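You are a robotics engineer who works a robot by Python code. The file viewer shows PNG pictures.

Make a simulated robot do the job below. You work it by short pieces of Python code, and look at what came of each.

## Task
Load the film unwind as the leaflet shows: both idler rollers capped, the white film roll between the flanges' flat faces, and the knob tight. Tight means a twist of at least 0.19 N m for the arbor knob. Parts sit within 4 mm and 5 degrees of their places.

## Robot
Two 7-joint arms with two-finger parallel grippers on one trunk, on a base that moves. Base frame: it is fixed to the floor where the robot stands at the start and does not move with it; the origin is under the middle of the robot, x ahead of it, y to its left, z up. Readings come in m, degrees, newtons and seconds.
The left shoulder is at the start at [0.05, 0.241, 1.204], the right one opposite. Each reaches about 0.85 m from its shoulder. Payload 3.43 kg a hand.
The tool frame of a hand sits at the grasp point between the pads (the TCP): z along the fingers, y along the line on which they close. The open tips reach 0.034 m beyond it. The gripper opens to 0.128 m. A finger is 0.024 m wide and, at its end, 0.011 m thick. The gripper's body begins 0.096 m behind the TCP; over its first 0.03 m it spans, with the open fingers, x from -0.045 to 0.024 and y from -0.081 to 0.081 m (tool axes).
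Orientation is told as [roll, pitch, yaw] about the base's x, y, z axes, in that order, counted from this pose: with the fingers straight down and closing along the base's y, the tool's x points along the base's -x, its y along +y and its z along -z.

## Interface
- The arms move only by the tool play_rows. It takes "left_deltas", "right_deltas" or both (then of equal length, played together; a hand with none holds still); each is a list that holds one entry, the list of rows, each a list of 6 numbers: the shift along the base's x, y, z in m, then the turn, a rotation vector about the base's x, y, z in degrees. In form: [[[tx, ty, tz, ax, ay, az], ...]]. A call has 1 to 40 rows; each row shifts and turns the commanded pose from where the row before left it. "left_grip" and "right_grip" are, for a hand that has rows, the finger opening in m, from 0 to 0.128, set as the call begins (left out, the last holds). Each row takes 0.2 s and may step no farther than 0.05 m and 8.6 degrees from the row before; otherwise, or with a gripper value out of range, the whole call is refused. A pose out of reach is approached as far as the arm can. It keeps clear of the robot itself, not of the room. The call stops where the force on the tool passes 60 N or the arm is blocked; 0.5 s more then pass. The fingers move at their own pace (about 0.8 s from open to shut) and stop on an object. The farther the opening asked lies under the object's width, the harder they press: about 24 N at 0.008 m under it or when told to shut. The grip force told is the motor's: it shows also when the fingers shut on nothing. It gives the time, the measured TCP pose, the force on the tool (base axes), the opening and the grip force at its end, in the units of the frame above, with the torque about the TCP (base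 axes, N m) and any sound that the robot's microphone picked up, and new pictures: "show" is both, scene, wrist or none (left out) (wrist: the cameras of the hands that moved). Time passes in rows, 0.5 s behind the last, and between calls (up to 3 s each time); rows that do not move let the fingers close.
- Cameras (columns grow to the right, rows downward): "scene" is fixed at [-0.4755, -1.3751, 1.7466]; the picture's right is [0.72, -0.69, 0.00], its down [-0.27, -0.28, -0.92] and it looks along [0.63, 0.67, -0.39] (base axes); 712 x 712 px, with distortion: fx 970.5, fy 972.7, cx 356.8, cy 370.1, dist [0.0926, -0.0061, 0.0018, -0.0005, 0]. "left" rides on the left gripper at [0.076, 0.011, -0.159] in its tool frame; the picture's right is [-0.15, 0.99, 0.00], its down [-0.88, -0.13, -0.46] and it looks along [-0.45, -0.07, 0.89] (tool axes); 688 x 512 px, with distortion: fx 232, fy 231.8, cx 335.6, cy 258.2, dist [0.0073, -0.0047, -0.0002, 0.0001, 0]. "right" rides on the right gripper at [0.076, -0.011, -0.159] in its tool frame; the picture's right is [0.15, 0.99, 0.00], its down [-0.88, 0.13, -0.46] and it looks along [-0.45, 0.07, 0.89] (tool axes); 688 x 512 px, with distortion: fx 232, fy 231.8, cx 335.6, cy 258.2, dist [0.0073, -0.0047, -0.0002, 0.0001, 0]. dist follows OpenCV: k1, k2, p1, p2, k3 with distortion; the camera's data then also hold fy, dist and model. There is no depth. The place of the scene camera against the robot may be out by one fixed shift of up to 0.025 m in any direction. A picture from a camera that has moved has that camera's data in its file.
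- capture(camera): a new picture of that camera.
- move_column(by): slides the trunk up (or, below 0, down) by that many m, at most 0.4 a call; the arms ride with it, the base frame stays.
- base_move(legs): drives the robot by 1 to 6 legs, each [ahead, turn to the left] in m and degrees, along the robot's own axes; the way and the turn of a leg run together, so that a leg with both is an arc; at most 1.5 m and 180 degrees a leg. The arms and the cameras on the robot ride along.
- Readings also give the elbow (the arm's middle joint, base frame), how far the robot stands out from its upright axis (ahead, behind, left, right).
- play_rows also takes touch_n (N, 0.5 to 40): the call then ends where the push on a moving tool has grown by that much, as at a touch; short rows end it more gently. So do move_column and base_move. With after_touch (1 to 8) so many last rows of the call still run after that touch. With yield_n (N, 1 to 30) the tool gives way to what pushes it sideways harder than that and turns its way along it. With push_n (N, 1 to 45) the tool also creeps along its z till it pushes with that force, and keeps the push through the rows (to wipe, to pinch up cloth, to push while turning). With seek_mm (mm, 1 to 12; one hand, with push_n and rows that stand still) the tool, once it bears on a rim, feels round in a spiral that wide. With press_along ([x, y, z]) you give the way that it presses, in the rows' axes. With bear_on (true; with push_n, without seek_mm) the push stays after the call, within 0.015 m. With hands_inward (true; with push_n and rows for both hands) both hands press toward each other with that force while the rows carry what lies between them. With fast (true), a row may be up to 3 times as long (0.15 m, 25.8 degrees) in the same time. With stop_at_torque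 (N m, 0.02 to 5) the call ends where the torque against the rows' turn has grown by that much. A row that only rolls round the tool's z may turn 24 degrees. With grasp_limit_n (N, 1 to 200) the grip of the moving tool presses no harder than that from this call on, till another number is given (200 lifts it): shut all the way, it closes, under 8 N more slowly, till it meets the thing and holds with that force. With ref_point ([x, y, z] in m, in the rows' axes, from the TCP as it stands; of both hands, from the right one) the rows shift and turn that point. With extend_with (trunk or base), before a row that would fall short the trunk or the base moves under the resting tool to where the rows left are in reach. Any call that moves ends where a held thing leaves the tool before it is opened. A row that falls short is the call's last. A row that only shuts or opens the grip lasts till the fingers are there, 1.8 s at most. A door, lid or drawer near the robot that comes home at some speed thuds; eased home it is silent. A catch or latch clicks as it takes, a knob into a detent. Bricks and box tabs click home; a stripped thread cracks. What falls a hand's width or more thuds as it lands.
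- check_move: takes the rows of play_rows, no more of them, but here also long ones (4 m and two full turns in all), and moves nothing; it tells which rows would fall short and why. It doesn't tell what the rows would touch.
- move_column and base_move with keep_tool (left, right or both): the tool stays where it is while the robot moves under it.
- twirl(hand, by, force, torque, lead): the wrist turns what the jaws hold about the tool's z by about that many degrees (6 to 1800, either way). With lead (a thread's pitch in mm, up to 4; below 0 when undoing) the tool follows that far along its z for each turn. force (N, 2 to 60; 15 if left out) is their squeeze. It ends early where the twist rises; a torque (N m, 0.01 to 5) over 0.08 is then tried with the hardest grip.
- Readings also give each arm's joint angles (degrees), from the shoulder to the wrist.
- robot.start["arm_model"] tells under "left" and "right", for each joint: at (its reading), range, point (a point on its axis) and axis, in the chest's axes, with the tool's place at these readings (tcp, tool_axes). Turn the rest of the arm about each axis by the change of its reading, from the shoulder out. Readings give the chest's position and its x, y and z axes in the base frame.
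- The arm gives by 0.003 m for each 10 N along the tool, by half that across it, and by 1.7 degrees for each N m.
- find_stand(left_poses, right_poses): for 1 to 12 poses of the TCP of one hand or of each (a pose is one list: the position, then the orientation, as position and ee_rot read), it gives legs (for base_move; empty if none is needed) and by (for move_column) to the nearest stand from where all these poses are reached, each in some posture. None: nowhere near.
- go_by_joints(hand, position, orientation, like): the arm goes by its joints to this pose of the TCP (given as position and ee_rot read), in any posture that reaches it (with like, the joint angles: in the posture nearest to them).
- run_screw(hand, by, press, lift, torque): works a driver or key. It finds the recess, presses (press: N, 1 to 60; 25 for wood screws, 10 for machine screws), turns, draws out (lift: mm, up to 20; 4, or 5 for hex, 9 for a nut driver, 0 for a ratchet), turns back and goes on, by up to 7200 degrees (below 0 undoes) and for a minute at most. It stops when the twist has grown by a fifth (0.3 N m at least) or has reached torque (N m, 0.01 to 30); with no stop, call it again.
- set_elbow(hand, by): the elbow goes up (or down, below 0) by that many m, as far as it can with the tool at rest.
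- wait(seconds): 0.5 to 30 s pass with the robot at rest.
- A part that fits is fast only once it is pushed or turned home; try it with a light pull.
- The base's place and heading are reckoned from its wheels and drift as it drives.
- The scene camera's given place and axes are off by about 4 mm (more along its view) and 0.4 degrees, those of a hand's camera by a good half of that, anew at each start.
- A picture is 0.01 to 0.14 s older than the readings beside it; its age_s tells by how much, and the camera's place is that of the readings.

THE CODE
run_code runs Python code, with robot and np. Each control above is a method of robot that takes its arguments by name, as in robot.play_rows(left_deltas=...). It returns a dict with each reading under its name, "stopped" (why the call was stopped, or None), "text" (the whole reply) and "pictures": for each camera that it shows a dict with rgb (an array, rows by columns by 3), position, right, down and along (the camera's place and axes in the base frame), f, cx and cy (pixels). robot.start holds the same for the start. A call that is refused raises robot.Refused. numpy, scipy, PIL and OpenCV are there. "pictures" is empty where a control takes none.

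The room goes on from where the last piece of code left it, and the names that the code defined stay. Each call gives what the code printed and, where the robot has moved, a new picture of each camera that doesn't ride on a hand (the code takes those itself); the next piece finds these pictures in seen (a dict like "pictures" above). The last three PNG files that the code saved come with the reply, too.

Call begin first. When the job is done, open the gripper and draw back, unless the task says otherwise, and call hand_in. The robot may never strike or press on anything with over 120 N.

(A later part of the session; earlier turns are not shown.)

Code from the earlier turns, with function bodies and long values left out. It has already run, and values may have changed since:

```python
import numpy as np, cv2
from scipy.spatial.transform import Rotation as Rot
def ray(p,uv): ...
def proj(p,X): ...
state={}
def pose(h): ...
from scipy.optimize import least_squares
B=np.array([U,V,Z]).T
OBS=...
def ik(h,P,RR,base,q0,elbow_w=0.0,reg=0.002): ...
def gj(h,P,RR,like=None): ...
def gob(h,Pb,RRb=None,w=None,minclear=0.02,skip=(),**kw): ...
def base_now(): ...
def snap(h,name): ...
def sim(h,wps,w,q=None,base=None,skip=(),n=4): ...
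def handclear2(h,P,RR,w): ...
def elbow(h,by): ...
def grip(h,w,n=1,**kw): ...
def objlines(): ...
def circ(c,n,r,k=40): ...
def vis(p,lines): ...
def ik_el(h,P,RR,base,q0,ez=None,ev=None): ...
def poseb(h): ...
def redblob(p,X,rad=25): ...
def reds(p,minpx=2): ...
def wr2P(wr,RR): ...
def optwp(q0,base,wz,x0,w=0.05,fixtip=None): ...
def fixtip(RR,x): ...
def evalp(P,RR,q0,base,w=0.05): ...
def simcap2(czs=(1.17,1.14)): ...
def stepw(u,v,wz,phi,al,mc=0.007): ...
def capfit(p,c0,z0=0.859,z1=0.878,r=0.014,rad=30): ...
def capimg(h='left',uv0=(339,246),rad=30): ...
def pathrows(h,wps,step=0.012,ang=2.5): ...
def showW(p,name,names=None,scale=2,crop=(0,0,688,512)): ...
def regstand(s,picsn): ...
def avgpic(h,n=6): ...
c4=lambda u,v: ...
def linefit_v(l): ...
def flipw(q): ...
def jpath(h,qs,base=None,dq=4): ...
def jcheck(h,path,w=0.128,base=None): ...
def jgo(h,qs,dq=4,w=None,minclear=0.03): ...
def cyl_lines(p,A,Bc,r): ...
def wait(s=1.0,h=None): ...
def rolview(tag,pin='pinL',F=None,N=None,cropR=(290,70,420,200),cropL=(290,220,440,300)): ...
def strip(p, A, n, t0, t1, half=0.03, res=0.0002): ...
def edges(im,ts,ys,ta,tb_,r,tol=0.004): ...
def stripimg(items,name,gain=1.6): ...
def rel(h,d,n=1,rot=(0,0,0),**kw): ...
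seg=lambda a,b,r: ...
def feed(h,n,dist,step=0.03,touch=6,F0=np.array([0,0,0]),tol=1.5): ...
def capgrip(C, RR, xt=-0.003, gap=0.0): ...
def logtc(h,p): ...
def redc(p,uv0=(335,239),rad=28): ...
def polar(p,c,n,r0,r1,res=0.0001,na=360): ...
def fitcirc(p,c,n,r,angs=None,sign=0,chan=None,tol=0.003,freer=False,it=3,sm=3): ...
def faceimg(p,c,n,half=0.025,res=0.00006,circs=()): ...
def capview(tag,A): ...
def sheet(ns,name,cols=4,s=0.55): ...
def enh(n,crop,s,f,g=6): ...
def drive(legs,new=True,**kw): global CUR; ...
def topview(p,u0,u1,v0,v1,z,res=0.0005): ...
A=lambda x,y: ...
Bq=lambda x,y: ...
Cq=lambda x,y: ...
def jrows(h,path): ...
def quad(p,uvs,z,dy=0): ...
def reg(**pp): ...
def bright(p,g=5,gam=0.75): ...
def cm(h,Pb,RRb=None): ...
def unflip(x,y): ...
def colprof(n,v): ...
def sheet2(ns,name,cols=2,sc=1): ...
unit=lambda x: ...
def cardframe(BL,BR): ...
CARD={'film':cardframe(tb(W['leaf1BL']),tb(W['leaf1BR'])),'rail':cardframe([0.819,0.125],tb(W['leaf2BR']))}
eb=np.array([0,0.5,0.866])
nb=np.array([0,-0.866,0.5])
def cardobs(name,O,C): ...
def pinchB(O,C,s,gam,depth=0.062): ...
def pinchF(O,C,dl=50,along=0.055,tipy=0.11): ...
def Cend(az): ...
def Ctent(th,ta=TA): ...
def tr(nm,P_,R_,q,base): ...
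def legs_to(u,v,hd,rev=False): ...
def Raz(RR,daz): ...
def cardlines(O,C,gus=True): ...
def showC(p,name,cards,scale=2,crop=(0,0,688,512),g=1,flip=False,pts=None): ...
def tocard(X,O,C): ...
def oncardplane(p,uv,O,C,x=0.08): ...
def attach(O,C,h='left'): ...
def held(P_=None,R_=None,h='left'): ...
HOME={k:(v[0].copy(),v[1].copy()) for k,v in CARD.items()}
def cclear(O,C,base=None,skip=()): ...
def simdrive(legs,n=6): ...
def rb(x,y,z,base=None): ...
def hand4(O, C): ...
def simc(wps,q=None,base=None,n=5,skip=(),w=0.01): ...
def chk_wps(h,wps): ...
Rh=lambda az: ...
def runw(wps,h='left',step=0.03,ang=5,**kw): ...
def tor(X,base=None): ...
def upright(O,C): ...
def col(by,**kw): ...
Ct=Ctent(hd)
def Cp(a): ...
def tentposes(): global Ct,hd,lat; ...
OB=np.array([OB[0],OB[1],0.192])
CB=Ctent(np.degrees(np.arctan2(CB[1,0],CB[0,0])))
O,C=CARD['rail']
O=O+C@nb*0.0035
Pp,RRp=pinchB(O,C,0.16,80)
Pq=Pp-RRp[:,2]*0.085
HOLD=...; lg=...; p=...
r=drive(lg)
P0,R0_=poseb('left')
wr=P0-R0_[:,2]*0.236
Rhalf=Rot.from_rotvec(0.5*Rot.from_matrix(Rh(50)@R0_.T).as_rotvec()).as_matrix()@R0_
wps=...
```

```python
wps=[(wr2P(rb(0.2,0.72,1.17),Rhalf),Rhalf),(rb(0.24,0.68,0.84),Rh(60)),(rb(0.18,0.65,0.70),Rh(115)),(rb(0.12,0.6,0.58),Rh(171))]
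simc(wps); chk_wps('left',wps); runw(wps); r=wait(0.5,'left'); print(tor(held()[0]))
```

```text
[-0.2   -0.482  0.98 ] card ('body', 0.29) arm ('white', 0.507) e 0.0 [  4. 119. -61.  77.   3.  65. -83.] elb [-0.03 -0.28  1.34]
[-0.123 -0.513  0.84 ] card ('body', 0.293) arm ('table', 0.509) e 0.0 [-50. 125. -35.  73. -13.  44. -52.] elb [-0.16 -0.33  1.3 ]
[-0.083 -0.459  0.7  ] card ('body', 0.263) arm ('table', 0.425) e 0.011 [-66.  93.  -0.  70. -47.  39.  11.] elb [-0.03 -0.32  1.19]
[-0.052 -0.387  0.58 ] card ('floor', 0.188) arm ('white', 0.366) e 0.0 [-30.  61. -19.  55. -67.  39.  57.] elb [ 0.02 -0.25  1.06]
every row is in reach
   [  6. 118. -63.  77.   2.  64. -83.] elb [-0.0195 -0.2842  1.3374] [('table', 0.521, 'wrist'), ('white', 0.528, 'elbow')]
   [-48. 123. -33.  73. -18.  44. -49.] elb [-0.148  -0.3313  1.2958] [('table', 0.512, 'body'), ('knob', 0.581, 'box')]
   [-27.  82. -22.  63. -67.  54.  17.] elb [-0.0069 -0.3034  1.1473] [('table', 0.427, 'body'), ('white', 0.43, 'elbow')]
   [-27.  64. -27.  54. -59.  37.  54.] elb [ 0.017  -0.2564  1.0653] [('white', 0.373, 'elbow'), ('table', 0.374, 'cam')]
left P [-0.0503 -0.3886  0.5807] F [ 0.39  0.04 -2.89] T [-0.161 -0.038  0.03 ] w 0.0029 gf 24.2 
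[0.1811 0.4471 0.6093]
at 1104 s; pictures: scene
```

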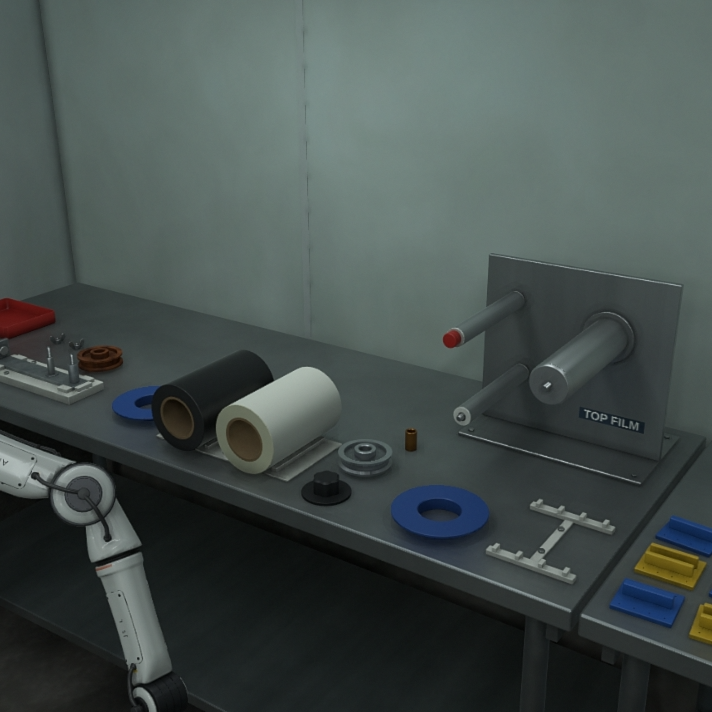

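```python
def setdown(h='left',target=-1.0,maxd=0.04):
    r=rel(h,[0,0,-maxd],int(maxd/0.0025),touch_n=2.0); r=wait(0.6,h)
    for i in range(4):
        if (B.T@np.array(r[h+'_mean force']))[2]>target: break
        r=rel(h,[0,0,-0.0015],2); r=wait(0.6,h)
    return r
col(-0.163); print(held()[0]); r=setdown(); Oe,Ce=upright(*held()); print(Oe)
r=grip('left',0.04,n=5,quiet=True); HOLD_B2=HOLD; HOLD=None; cardobs('rail',Oe,Ce)
r=rel('left',-poseb('left')[1][:,2]*0.12,6); col(0.08)
Pf,Rf=pinchF(Oe,Ce,dl=40,along=0.062,tipy=0.091)
qf,e,a=ik('left',Pf+[0,0,0.2],Rf,base_now(),np.array([25,65,-85,85,78,-75,16.])); print(e,np.round(qf),state['left_joint angles'])
print(jcheck('left',jpath('left',[state['left_joint angles'],[15,72,-85,75,0,15,20],qf]),0.04))
```

```text
col [  -0.2167    0.2014 -153.0058    1.0408]  
[-0.1743 -0.2764  0.4454]
left p [0.0403, -0.3604, 0.3906] rot [0.2, -10.4, 149.6] F [-0.4, 0.1, -3.3] T [-0.16, -0.12, 0.02] w 0.0029 gf 24.1 J [-18.5, 57.2, -29.3, 43.1, -61.4, 39.7, 48.3]
STOPPED stopped in row 12 (left hand): the force on the tool changed by as much as was asked; the commanded pose now lies on the row's line, as far along as the tool got
  | left joints allow a turn about the tool's z of: [220.0, -130.0] | stops so far: 2 | stopped in row 12 (left hand): the force on the tool changed by as much as was asked; the commanded pose now lies on the row's line, as far along as the tool got
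left P [-0.0504 -0.3892  0.3906] F [-0.4  0.2 -3.3] T [-0.18 -0.09  0.02] w 0.0029  stopped in row 12 (left hand): the force on the tool changed by as much as was asked; the commanded pose now lies on the row's line, as far along as the tool got
left P [-0.0505 -0.3892  0.3907] F [ 0.07  0.01 -2.28] T [-0.242 -0.185  0.02 ] w 0.0029 gf 24.0 
left P [-0.0506 -0.3891  0.3903] F [-1.8  0.8 -0.1] T [-0.21 -0.11 -0.01] w 0.0029  
left P [-0.0502 -0.389   0.3904] F [-0.83  0.95  0.9 ] T [-0.106 -0.019 -0.04 ] w 0.0029 gf 23.8 
[-0.1748 -0.2775  0.4187]
left P [-0.0346 -0.4039  0.5064] F [0.2 0.4 0.1] T [0.02 0.01 0.  ] w 0.0398  
col [  -0.2173    0.2022 -153.0058    1.1209]  
9.389891242759715e-07 [ 26.  69. -85.  91.  76. -75.  17.] [-65.4, 84.0, -7.6, 70.7, -28.0, 30.1, 42.2]
(0.067, 'railB', 'tip', array([ -4.,  75., -67.,  74.,  -7.,  19.,  25.]))
at 1117 s; pictures: scene
```

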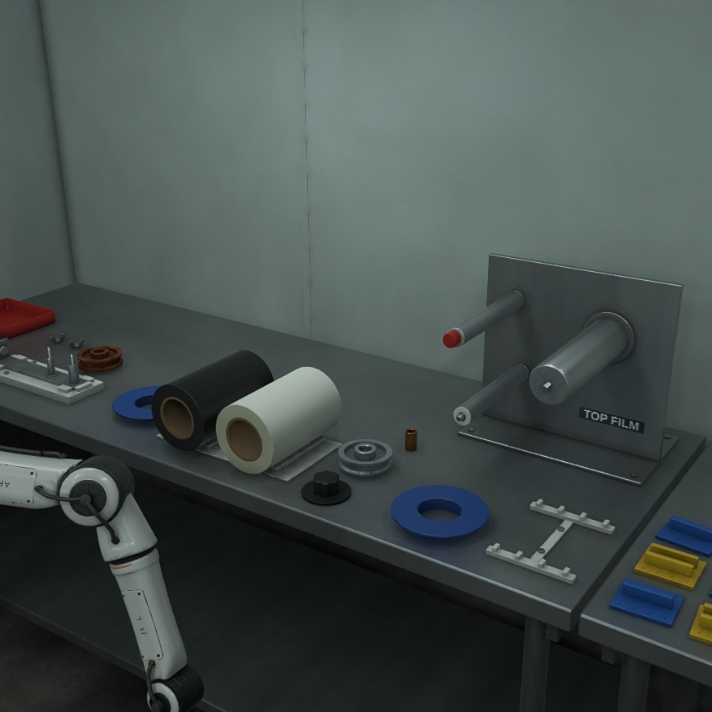

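```python
Oe[2]=0.421; Pf,Rf=pinchF(Oe,Ce,dl=40,along=0.062,tipy=0.091)
r=jgo('left',[[15,72,-85,75,0,15,20],qf],minclear=0.04); col(-0.08)
r=gob('left',Pf+[0,0,0.09],Rf,quiet=True,minclear=0.01)
p=snap('left','k21'); showC(p,'a.png',[(Oe,Ce)],scale=2,g=1.5)
```

```text
jplan 44 (0.067, 'railB', 'tip', array([ -4.,  75., -67.,  74.,  -7.,  19.,  25.]))
   [ -20.   38.   -2.   90. -148.  109.  172.] elb [-0.0074 -0.1739  0.8841] [('railF', 0.131, 'tip'), ('railB', 0.141, 'tip'), ('table', 0.372, 'elbow')]
col [  -0.2157    0.2023 -153.0058    1.042 ]  
plan: worst (0.029, 'railF', 'tip', 1.0) err 0.0 0.0   [ -17.   35.   -4.   84. -151.  105.  171.] elb [-0.0217 -0.1688  0.793 ] [('railF', 0.029, 'tip'), ('railB', 0.057, 'tip'), ('table', 0.385, 'elbow')]
   [ -17.   36.   -4.   84. -150.  105.  171.] elb [-0.0216 -0.1709  0.7944] [('railF', 0.029, 'tip'), ('railB', 0.058, 'finger'), ('table', 0.385, 'elbow')]
at 1129 s; pictures: scene, a.png
```

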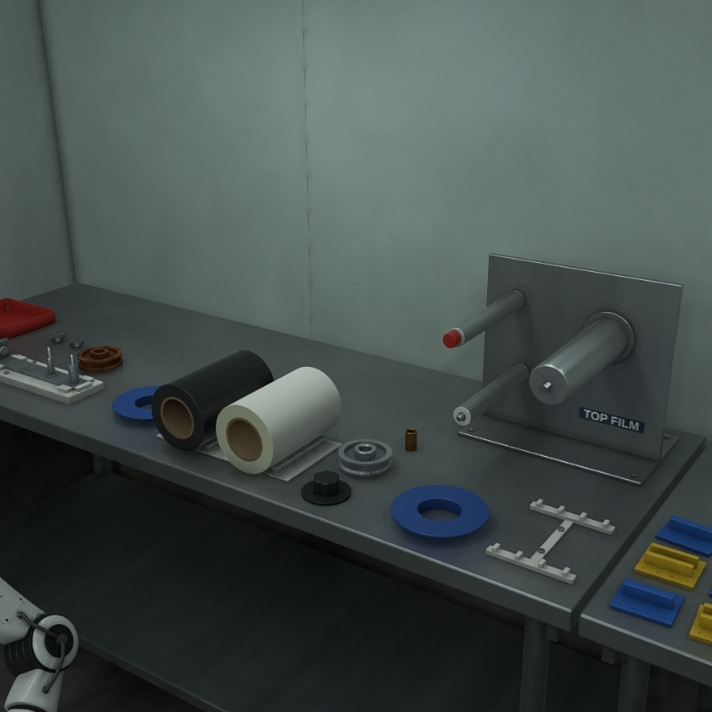

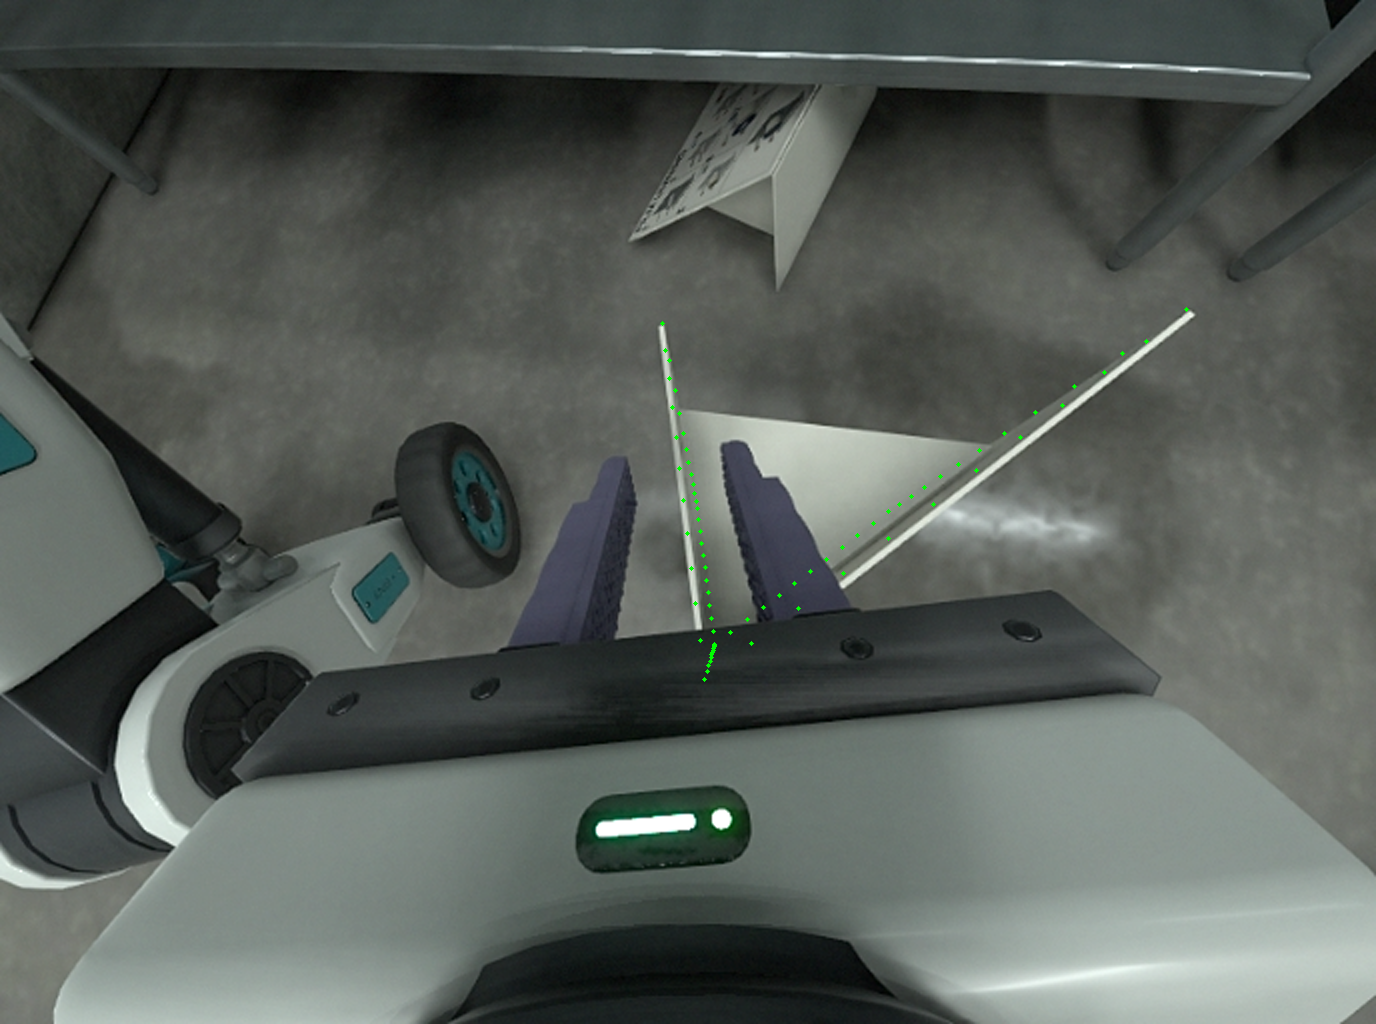

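```python
HOLD=(Rf.T@(Oe-Pf),Rf.T@Ce); tentposes()
wps=[(Pf,Rf),hand4(Oe+[0,0,0.08],Ce),hand4(rb(0.17,0.42,0.52),Cp(85))]+[hand4(rb(x,y,z),Cp(a)) for a,x,y,z in ((68,0.2,0.45,0.53),(45,0.24,0.46,0.53),(22,0.26,0.46,0.47),(0,0.23,0.435,0.43))]
simc(wps,skip=('railB','railF')); chk_wps('left',wps); HOLD=None
```

```text
[-0.109 -0.256  0.385] card ('floor', 0.001) arm ('floor', 0.351) e 0.0 [  -5.   29.  -11.   57. -156.   89.  166.] elb [-0.08 -0.16  0.77]
[-0.109 -0.256  0.465] card ('floor', 0.017) arm ('floor', 0.367) e 0.0 [ -16.   35.   -5.   81. -151.  104.  171.] elb [-0.03 -0.17  0.79]
[-0.123 -0.21   0.478] card ('floor', 0.082) arm ('table', 0.384) e 0.0 [ -21.   18.   17.   91. -161.  111.  172.] elb [-0.03 -0.09  0.76]
[-0.15  -0.257  0.471] card ('floor', 0.07) arm ('table', 0.375) e 0.0 [ -23.   18.   24.   94. -156.   98.  166.] elb [-0.02 -0.09  0.77]
[-0.205 -0.297  0.456] card ('floor', 0.071) arm ('table', 0.372) e 0.0 [ -24.   14.   30.   94. -148.   77.  157.] elb [-0.02 -0.06  0.76]
[-0.25  -0.32   0.393] card ('floor', 0.104) arm ('floor', 0.356) e 0.0 [ -21.   10.   33.   74. -129.   48.  129.] elb [-0.04 -0.05  0.75]
[-0.26  -0.297  0.362] card ('floor', 0.157) arm ('floor', 0.329) e 0.0 [-14.   4.  47.  50. -89.  48.  71.] elb [-0.08 -0.04  0.74]
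every row is in reach
at 1129 s; pictures: scene
```

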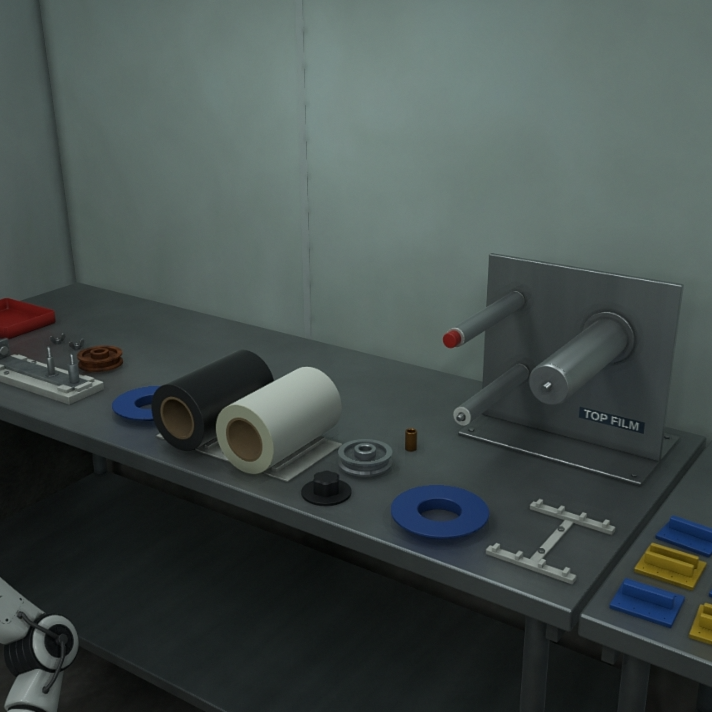

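```python
col(0.17); P_,R_=pose('left'); r=gj('left',P_,R_,like=[20,58,-80,80,72,-75,12]); col(-0.17)
Oe=Oe-Ce[:,1]*0.002; Pf,Rf=pinchF(Oe,Ce,dl=40,along=0.062,tipy=0.091); cardobs('rail',Oe,Ce)
r=gob('left',Pf+[0,0,0.09],Rf,quiet=True,minclear=0.01)
p=snap('left','k22'); showC(p,'a.png',[(Oe,Ce),(OB,CB)],scale=2,g=1.5)
```

```text
col [  -0.2162    0.2022 -153.0058    1.2109]  
left p [-0.044, -0.2425, 0.6429] rot [-0.2, 40.2, -150.4] F [0.5, -0.4, 0.3] T [0.01, 0.01, -0.01] w 0.0398 gf 0.1 J [18.8, 63.9, -76.3, 83.0, 72.8, -75.9, 13.6]
  | stops so far: 2
col [  -0.2161    0.2024 -153.0058    1.0445]  
plan: worst (0.026, 'railF', 'tip', 0.25) err 0.0 0.0   [ 19.  64. -77.  83.  73. -76.  14.] elb [-0.0791 -0.3002  0.8995] [('railF', 0.027, 'tip'), ('railB', 0.055, 'finger'), ('table', 0.436, 'elbow')]
   [ 19.  64. -77.  83.  73. -76.  14.] elb [-0.0787 -0.3004  0.9   ] [('railF', 0.027, 'tip'), ('railB', 0.056, 'finger'), ('table', 0.435, 'elbow')]
at 1140 s; pictures: scene, a.png
```

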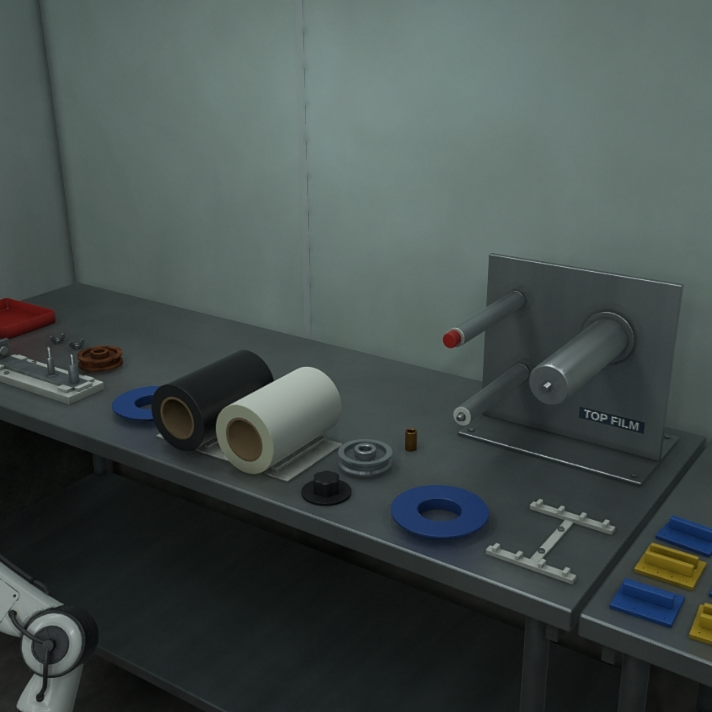

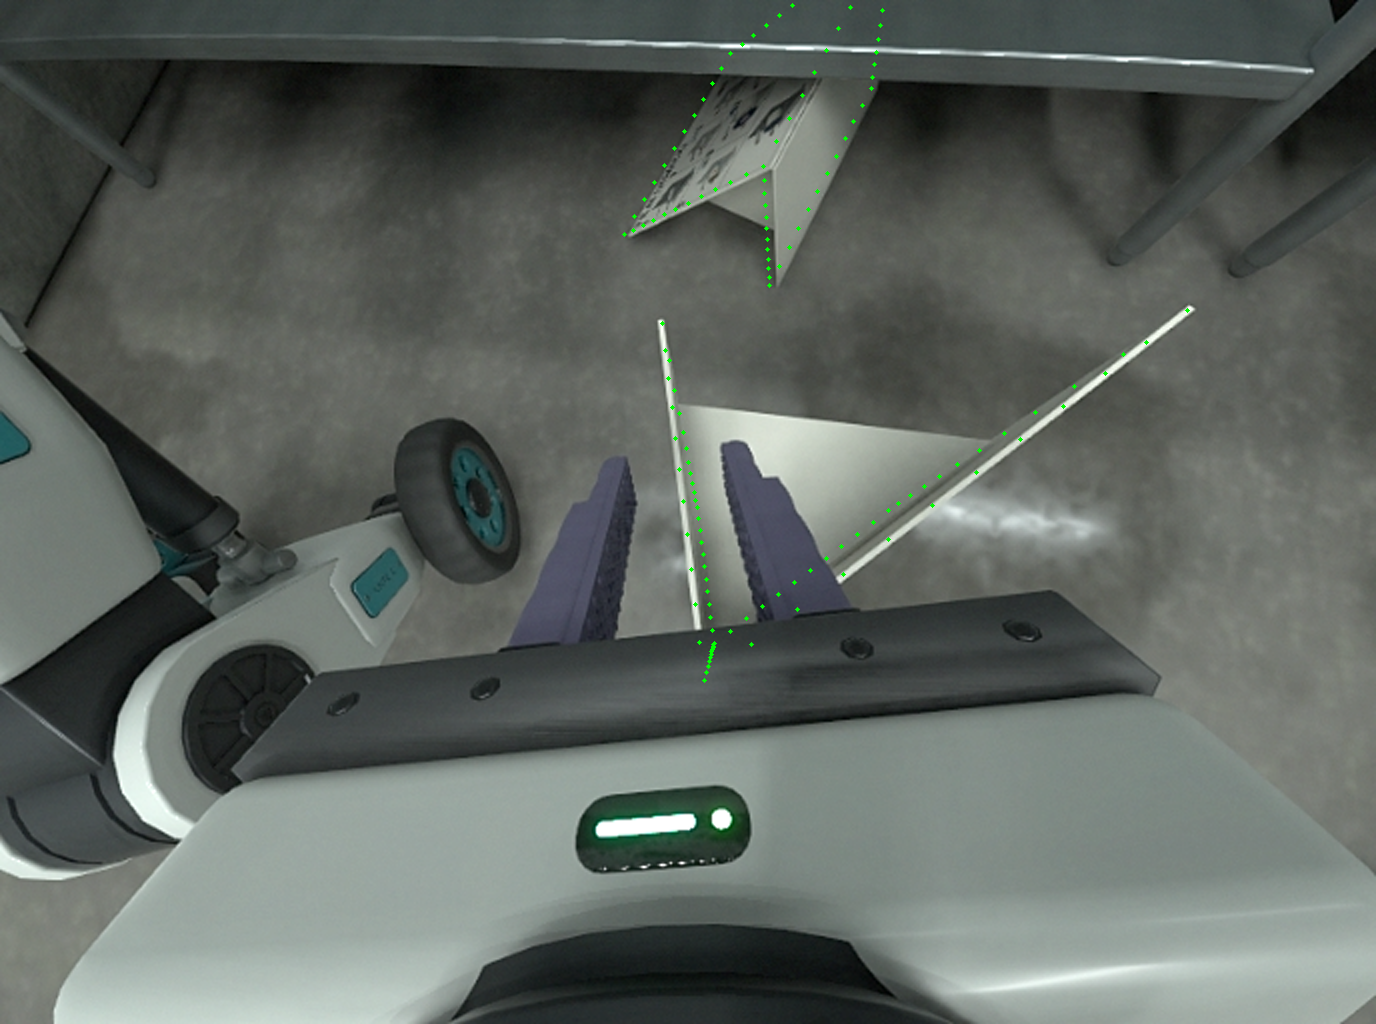

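```python
r=grip('left',0.02,n=3,quiet=True)
r=rel('left',Pf-poseb('left')[0],12,touch_n=2.5)
if not r['stopped']:
    r=grip('left',0.0,n=6,quiet=True); r=wait(0.7,'left'); HOLD=attach(Oe,Ce)
    for k in ('railB','railF'): OBS.pop(k,None)
    tentposes(); runw([hand4(Oe+[0,0,0.08],Ce),hand4(rb(0.17,0.42,0.52),Cp(85))]); r=wait(0.5,'left')
    p=snap('left','k23'); showC(p,'a.png',[held(),(OB,CB)],scale=2,g=1.5)
    lg=[[0.18,0],[0,60.2],[0.6,0],[0,78.5]]; simdrive(lg,2)
```

```text
left P [-0.1108 -0.2593  0.3856] F [-0.6  0.1  0.3] T [-0.03  0.02  0.  ] w 0.0199  
left P [-0.1109 -0.2591  0.3855] F [0.25 0.01 0.02] T [-0.053 -0.01   0.03 ] w 0.003 gf 23.4 
   [ 18.  62. -75.  80.  72. -76.  12.] elb [-0.0805 -0.2961  0.891 ] [('floor', 0.432, 'tip'), ('table', 0.437, 'elbow')]
   [ 12.  68. -71.  90.  80. -67.  27.] elb [-0.0548 -0.3009  0.9152] [('table', 0.413, 'elbow'), ('white', 0.437, 'elbow')]
left P [-0.123  -0.2101  0.4783] F [-0.05  0.38 -2.69] T [ 0.207  0.111 -0.02 ] w 0.003 gf 23.4 
[  -0.3     0.16 -153.01] [('floor', 0.086), ('body', 0.139)] L floor 0.44 R floor 0.31
[  -0.38    0.12 -153.01] [('floor', 0.086), ('body', 0.139)] L floor 0.44 R floor 0.31
[  -0.38    0.12 -122.91] [('floor', 0.086), ('body', 0.139)] L table 0.35 R floor 0.31
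[ -0.38   0.12 -92.81] [('floor', 0.086), ('body', 0.139)] L table 0.23 R floor 0.31
[ -0.39  -0.18 -92.81] [('floor', 0.086), ('filmF', 0.12)] L table 0.25 R cut 0.27
[ -0.41  -0.48 -92.81] [('floor', 0.086), ('body', 0.139)] L table 0.26 R cut 0.1
[ -0.41  -0.48 -53.56] [('floor', 0.086), ('body', 0.139)] L table 0.3 R cut 0.16
[ -0.41  -0.48 -14.31] [('floor', 0.086), ('body', 0.139)] L floor 0.44 R floor 0.31
at 1151 s; pictures: scene, a.png
```

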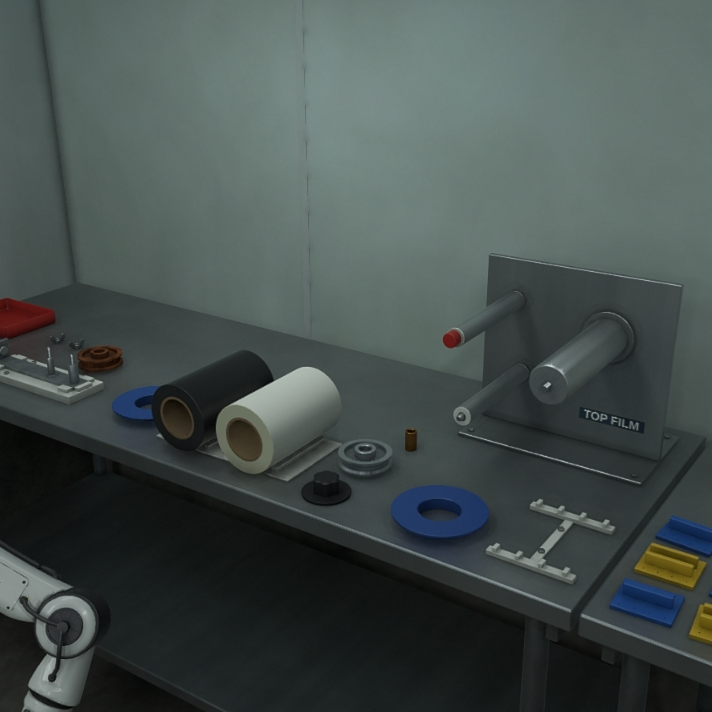

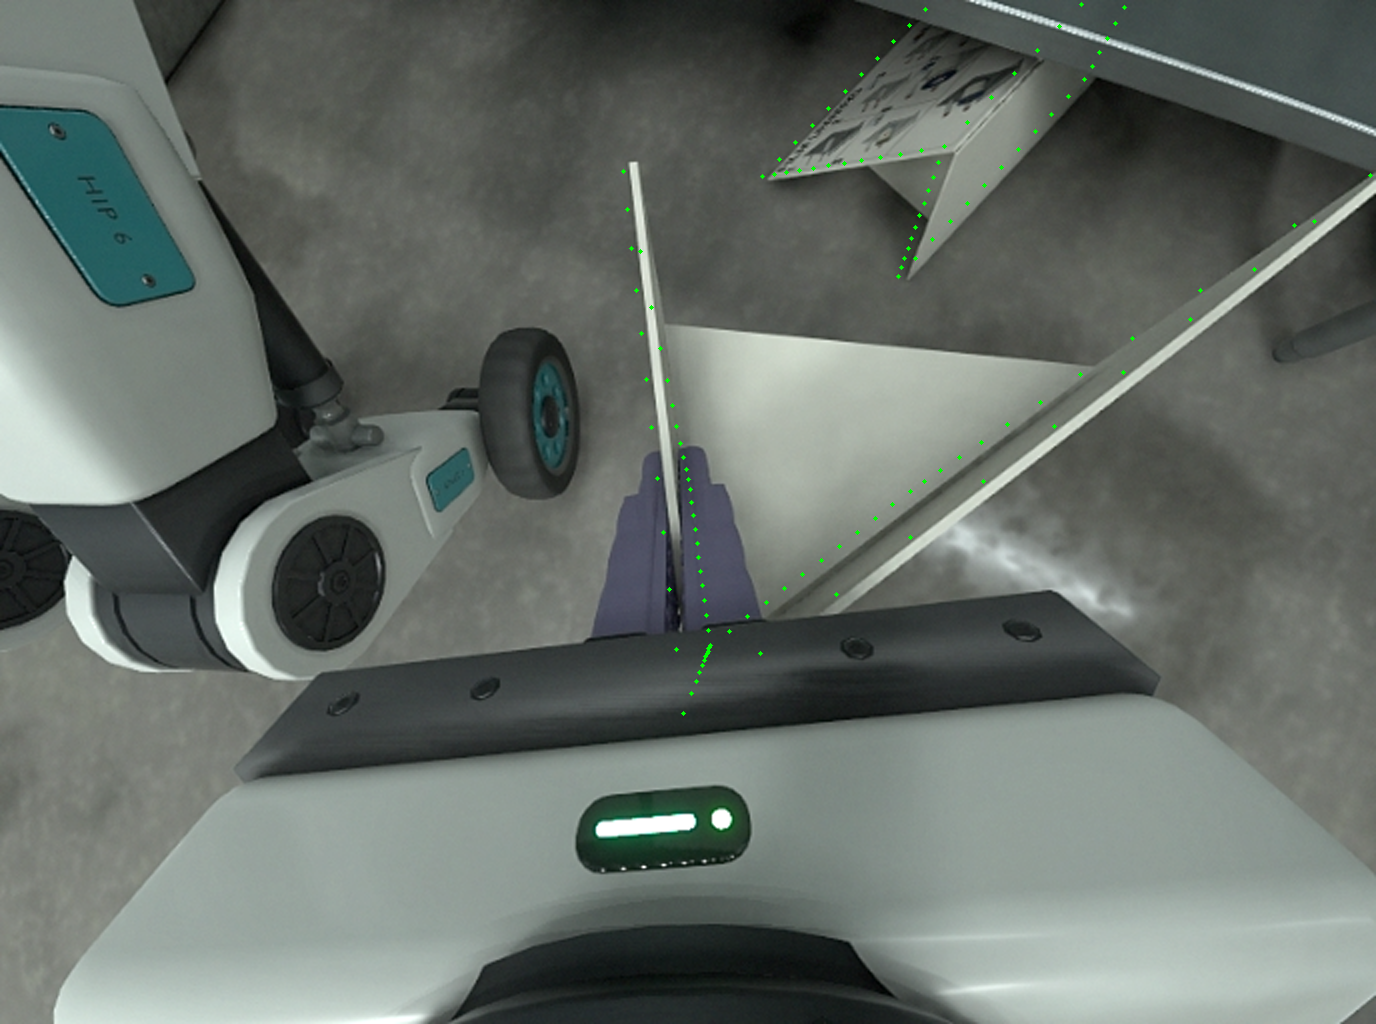

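```python
r=drive([[0.17,0],[0,62.7],[0.615,0],[0,77.5],[-0.05,0]])
tentposes(); wps=[hand4(rb(x,y,z),Cp(a)) for a,x,y,z in ((68,0.2,0.45,0.53),(45,0.22,0.46,0.53),(22,0.23,0.46,0.48),(0,0.21,0.435,0.45))]
simc(wps); runw(wps); p=snap('left','k24'); showC(p,'a.png',[held(),(OB,CB)],scale=2,g=1.5,flip=True,pts=[[1.066,-0.265,0.01],[0.48,-0.752,0],[1.06,-0.74,0]])
```

```text
stand 39 [ -0.4401  -0.4597 -15.0645   1.0432] None  [0.293, 0.28, 0.583, 0.475]
[-0.18  -0.072  0.472] card ('floor', 0.07) arm ('floor', 0.435) e 0.0 [  9.  75. -69.  93.  76. -49.  25.] elb [-0.23  0.04  0.95]
[-0.132 -0.075  0.457] card ('floor', 0.071) arm ('floor', 0.421) e 0.0 [  1.  78. -68.  95.  57. -21.  39.] elb [-0.24  0.05  0.96]
[-0.093 -0.085  0.404] card ('floor', 0.106) arm ('floor', 0.366) e 0.0 [-26.  57. -33.  79.  19.  -2.  50.] elb [-0.33  0.02  0.88]
[-0.092 -0.111  0.382] card ('shelf', 0.123) arm ('floor', 0.349) e 0.0 [-28.  33. -15.  59.  10.  25.  33.] elb [-0.39 -0.05  0.8 ]
   [  9.  75. -68.  93.  77. -50.  24.] elb [-0.231   0.0384  0.9458] [('floor', 0.436, 'tip'), ('table', 0.49, 'wrist')]
   [  1.  78. -68.  96.  56. -22.  39.] elb [-0.2431  0.0471  0.9608] [('floor', 0.422, 'tip'), ('table', 0.528, 'wrist')]
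   [-25.  57. -34.  78.   9.  -2.  60.] elb [-0.3223  0.0213  0.875 ] [('floor', 0.365, 'tip'), ('filmB', 0.507, 'tip')]
   [-29.  31. -10.  58.  -2.  26.  40.] elb [-0.397  -0.061   0.7984] [('floor', 0.349, 'tip'), ('filmB', 0.49, 'tip')]
at 1169 s; pictures: scene, a.png
```

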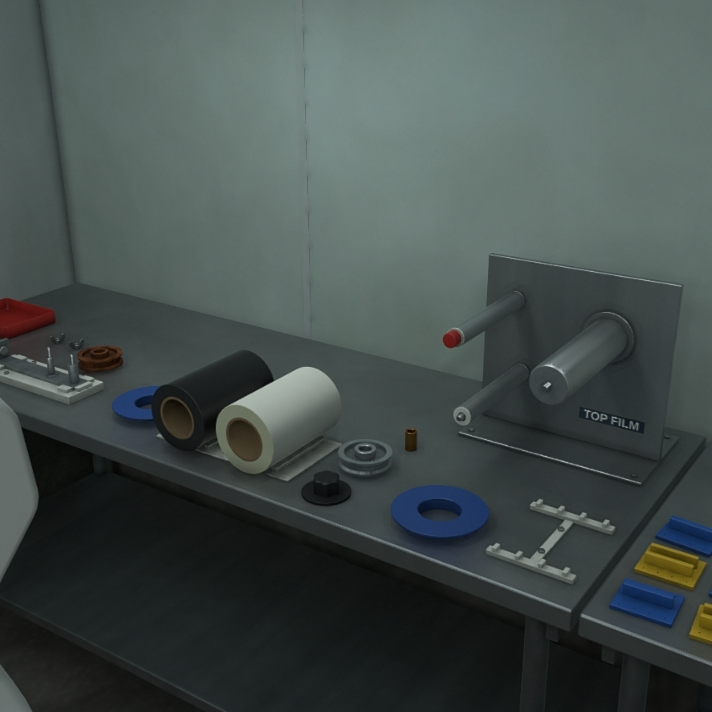

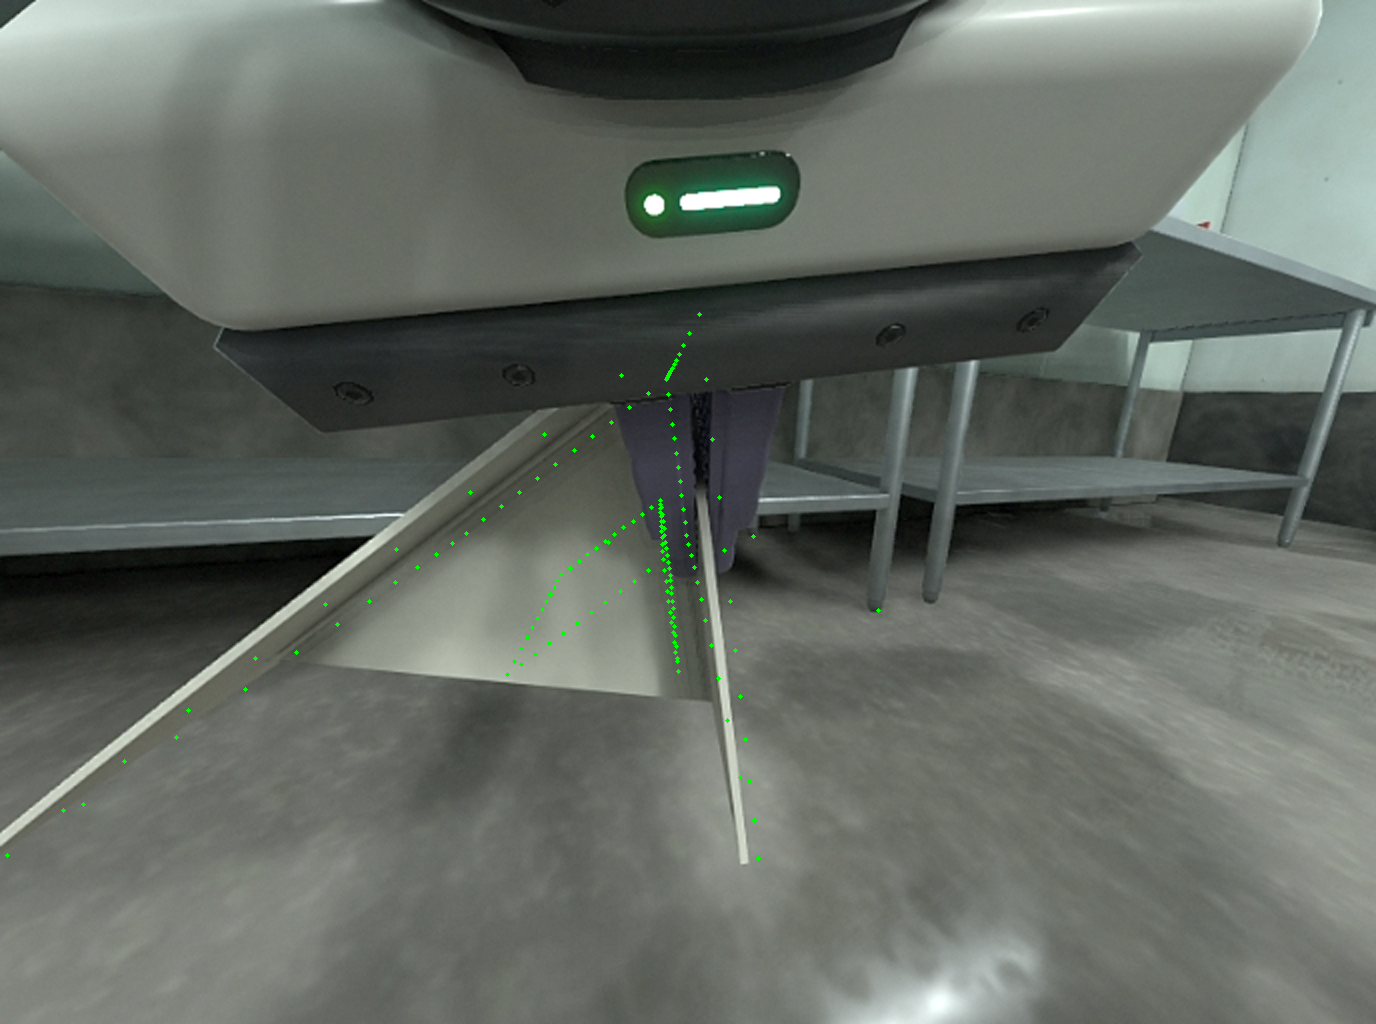

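```python
def fithold(p,uv,dl):
    P_,R_=poseb('left'); o,v=ray(p,uv); t=-((o-P_)@R_[:,1])/(v@R_[:,1]); X=R_.T@(o+v*t-P_)
    Pn,Rn=pinchF(np.zeros(3),np.eye(3),dl=dl); Ch=Rn.T; return X-Ch@np.array([0,0.19,0]),Ch
H2=fithold(p,unflip(744,862),40); print(H2[0],HOLD[0],np.degrees(Rot.from_matrix(H2[1]@HOLD[1].T).as_rotvec()))
HOLD=H2; showC(p,'b.png',[held()],scale=2,g=1.5,flip=True)
runw([hand4(rb(0.24,0.435,0.57),Ct)]); p=snap('left','k25'); showC(p,'a.png',[(OB,CB)],scale=2,g=1.5,flip=True,pts=[[1.066,-0.265,0.01],[0.48,-0.752,0],[1.06,-0.74,0]])
```

```text
[-0.0187  0.     -0.0164] [-0.0293 -0.0019 -0.0713] [-0.0891  0.2002  0.2243]
   [-62.  42.  10. 103.   6.   7.  44.] elb [-0.4593  0.0129  0.9178] [('floor', 0.513, 'tip'), ('filmB', 0.572, 'tip')]
at 1171 s; pictures: scene, b.png, a.png
```

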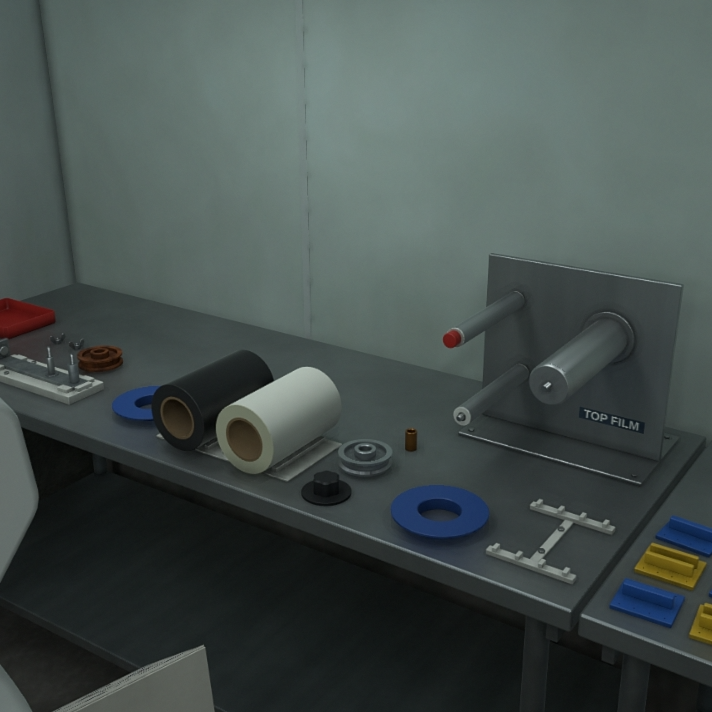

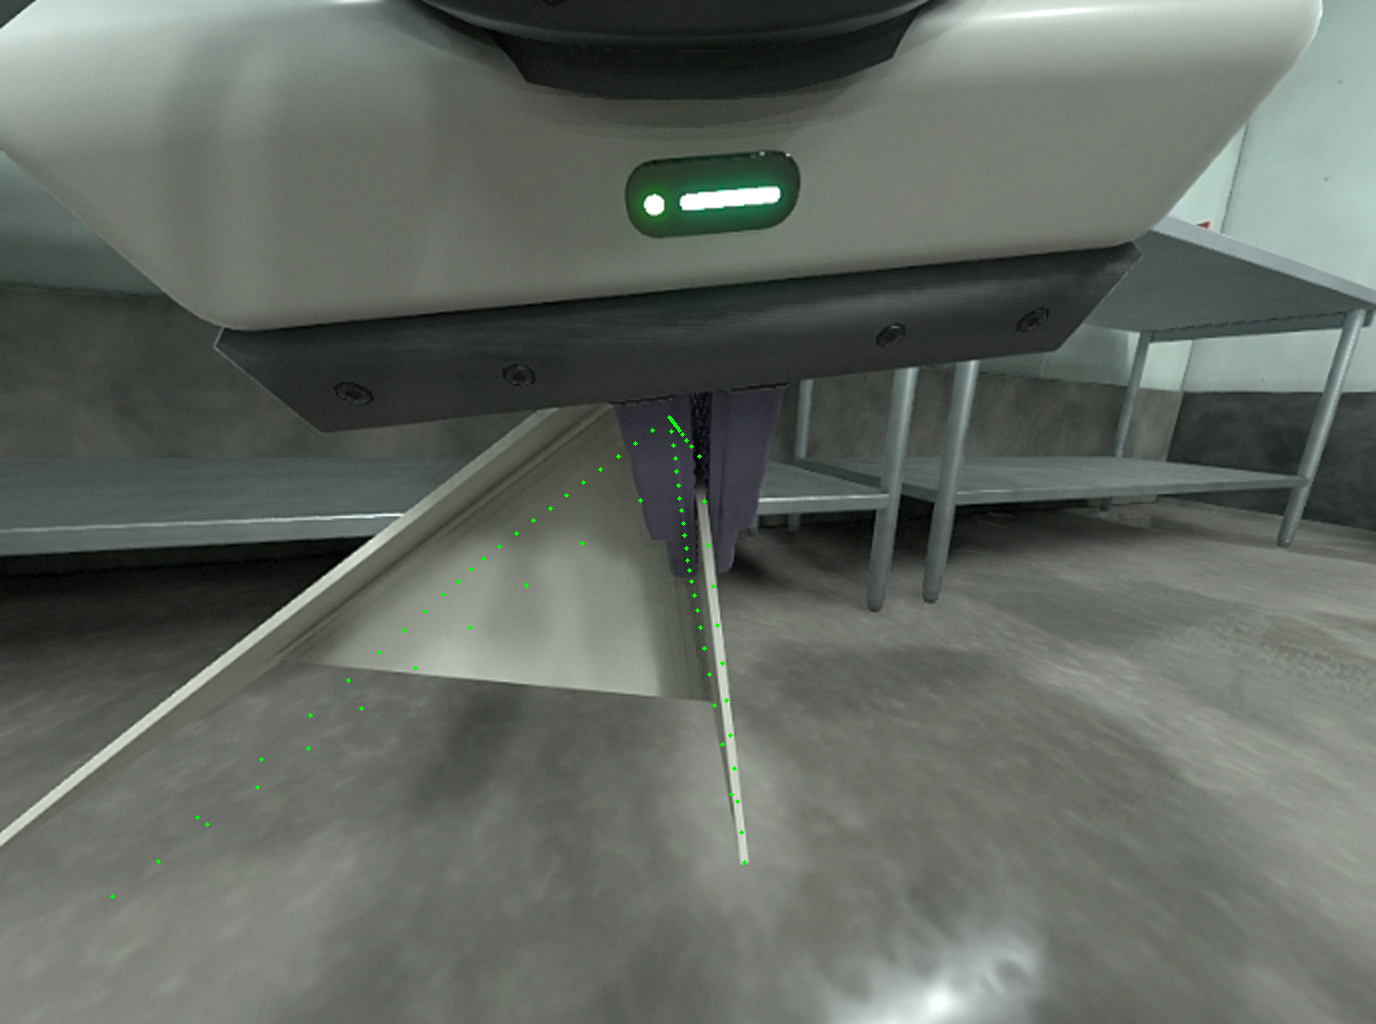

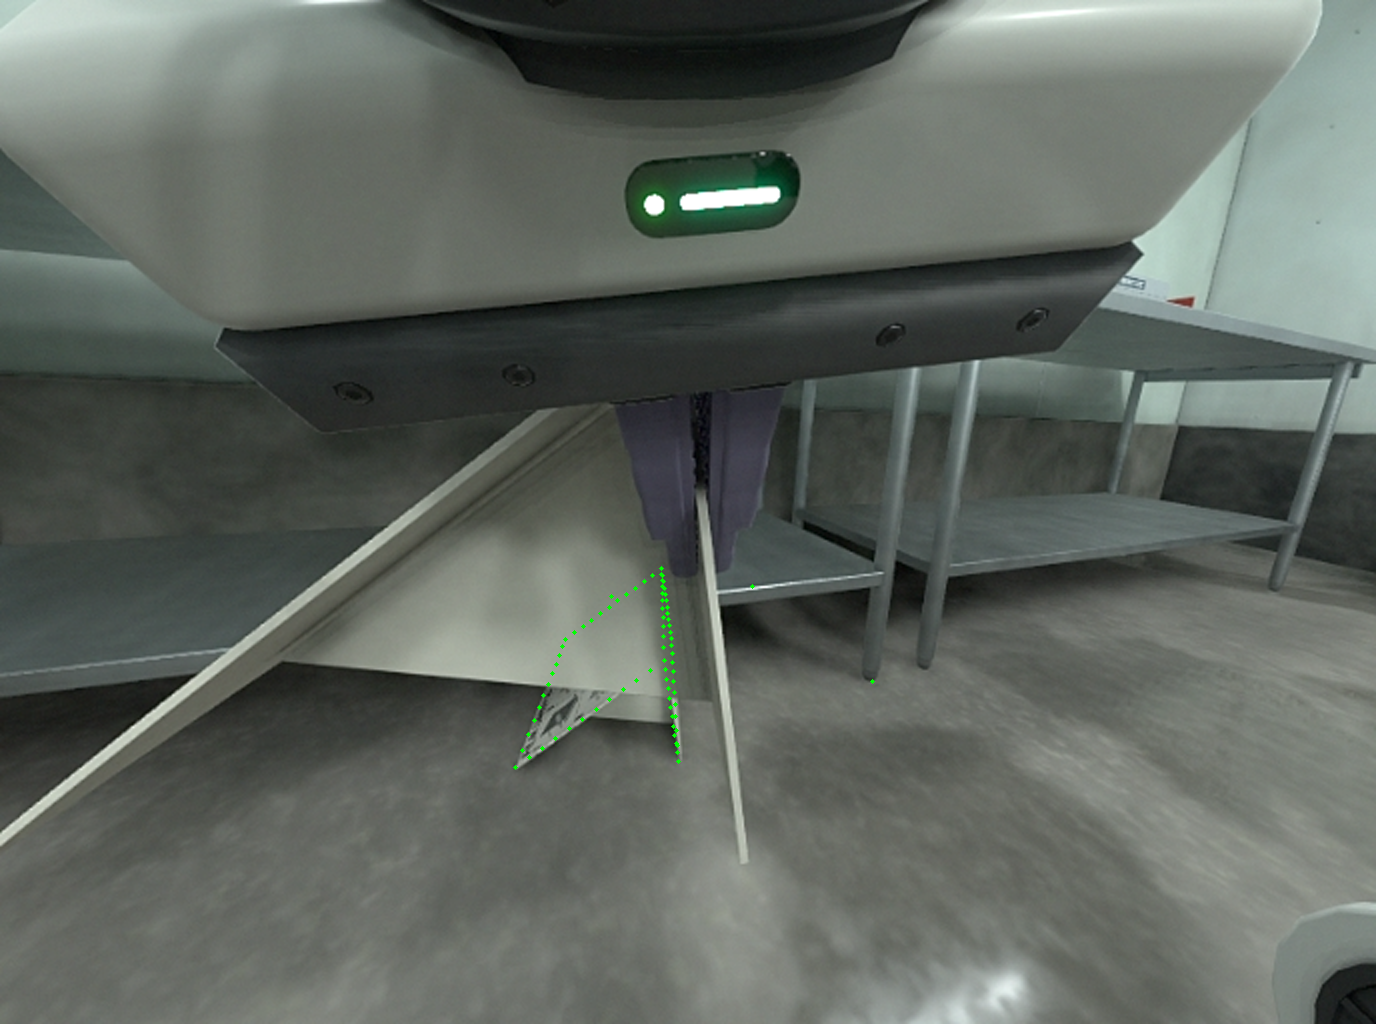

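```python
def fithold(p,corner,edgeB,dl,prior,rot=False):
    P_,R_=poseb('left'); Pn,Rn=pinchF(np.zeros(3),np.eye(3),dl=dl); Ch=Rn.T
    def res(x):
        Cx=Rot.from_rotvec(x[3:]).as_matrix()@Ch; O_,C_=P_+R_@x[:3],R_@Cx; out=list(proj(p,O_+C_@[0,0.19,0])[0]-corner)
        a,b=proj(p,np.array([O_+C_@eb*0.08,O_+C_@eb*0.26])); n=unit([-(b-a)[1],(b-a)[0]])
        out+=[(np.array(e)-a)@n for e in edgeB]; return np.r_[out,(x[:3]-prior)*100,x[3:]*100]
    s=least_squares(res,np.r_[prior,0,0,0]); print(s.x[:3],np.degrees(s.x[3:]),np.round(s.fun[:4],2)); return s.x[:3],Rot.from_rotvec(s.x[3:]).as_matrix()@Ch
HOLD=fithold(p,unflip(744,862),[unflip(543,415),unflip(2,840),unflip(270,627)],40,np.array([-0.0293,0,-0.0713]))
showC(p,'a.png',[held()],scale=2,g=1.5,flip=True); print(tor(held()[0]),tor(OB))
```

```text
[-0.0289  0.0005 -0.0729] [ 0.0601  0.0081 -0.0638] [ 0.01  0.01 -0.28 -0.37]
[0.2037 0.4437 0.6145] [0.7373 0.4314 0.192 ]
at 1171 s; pictures: a.png
```

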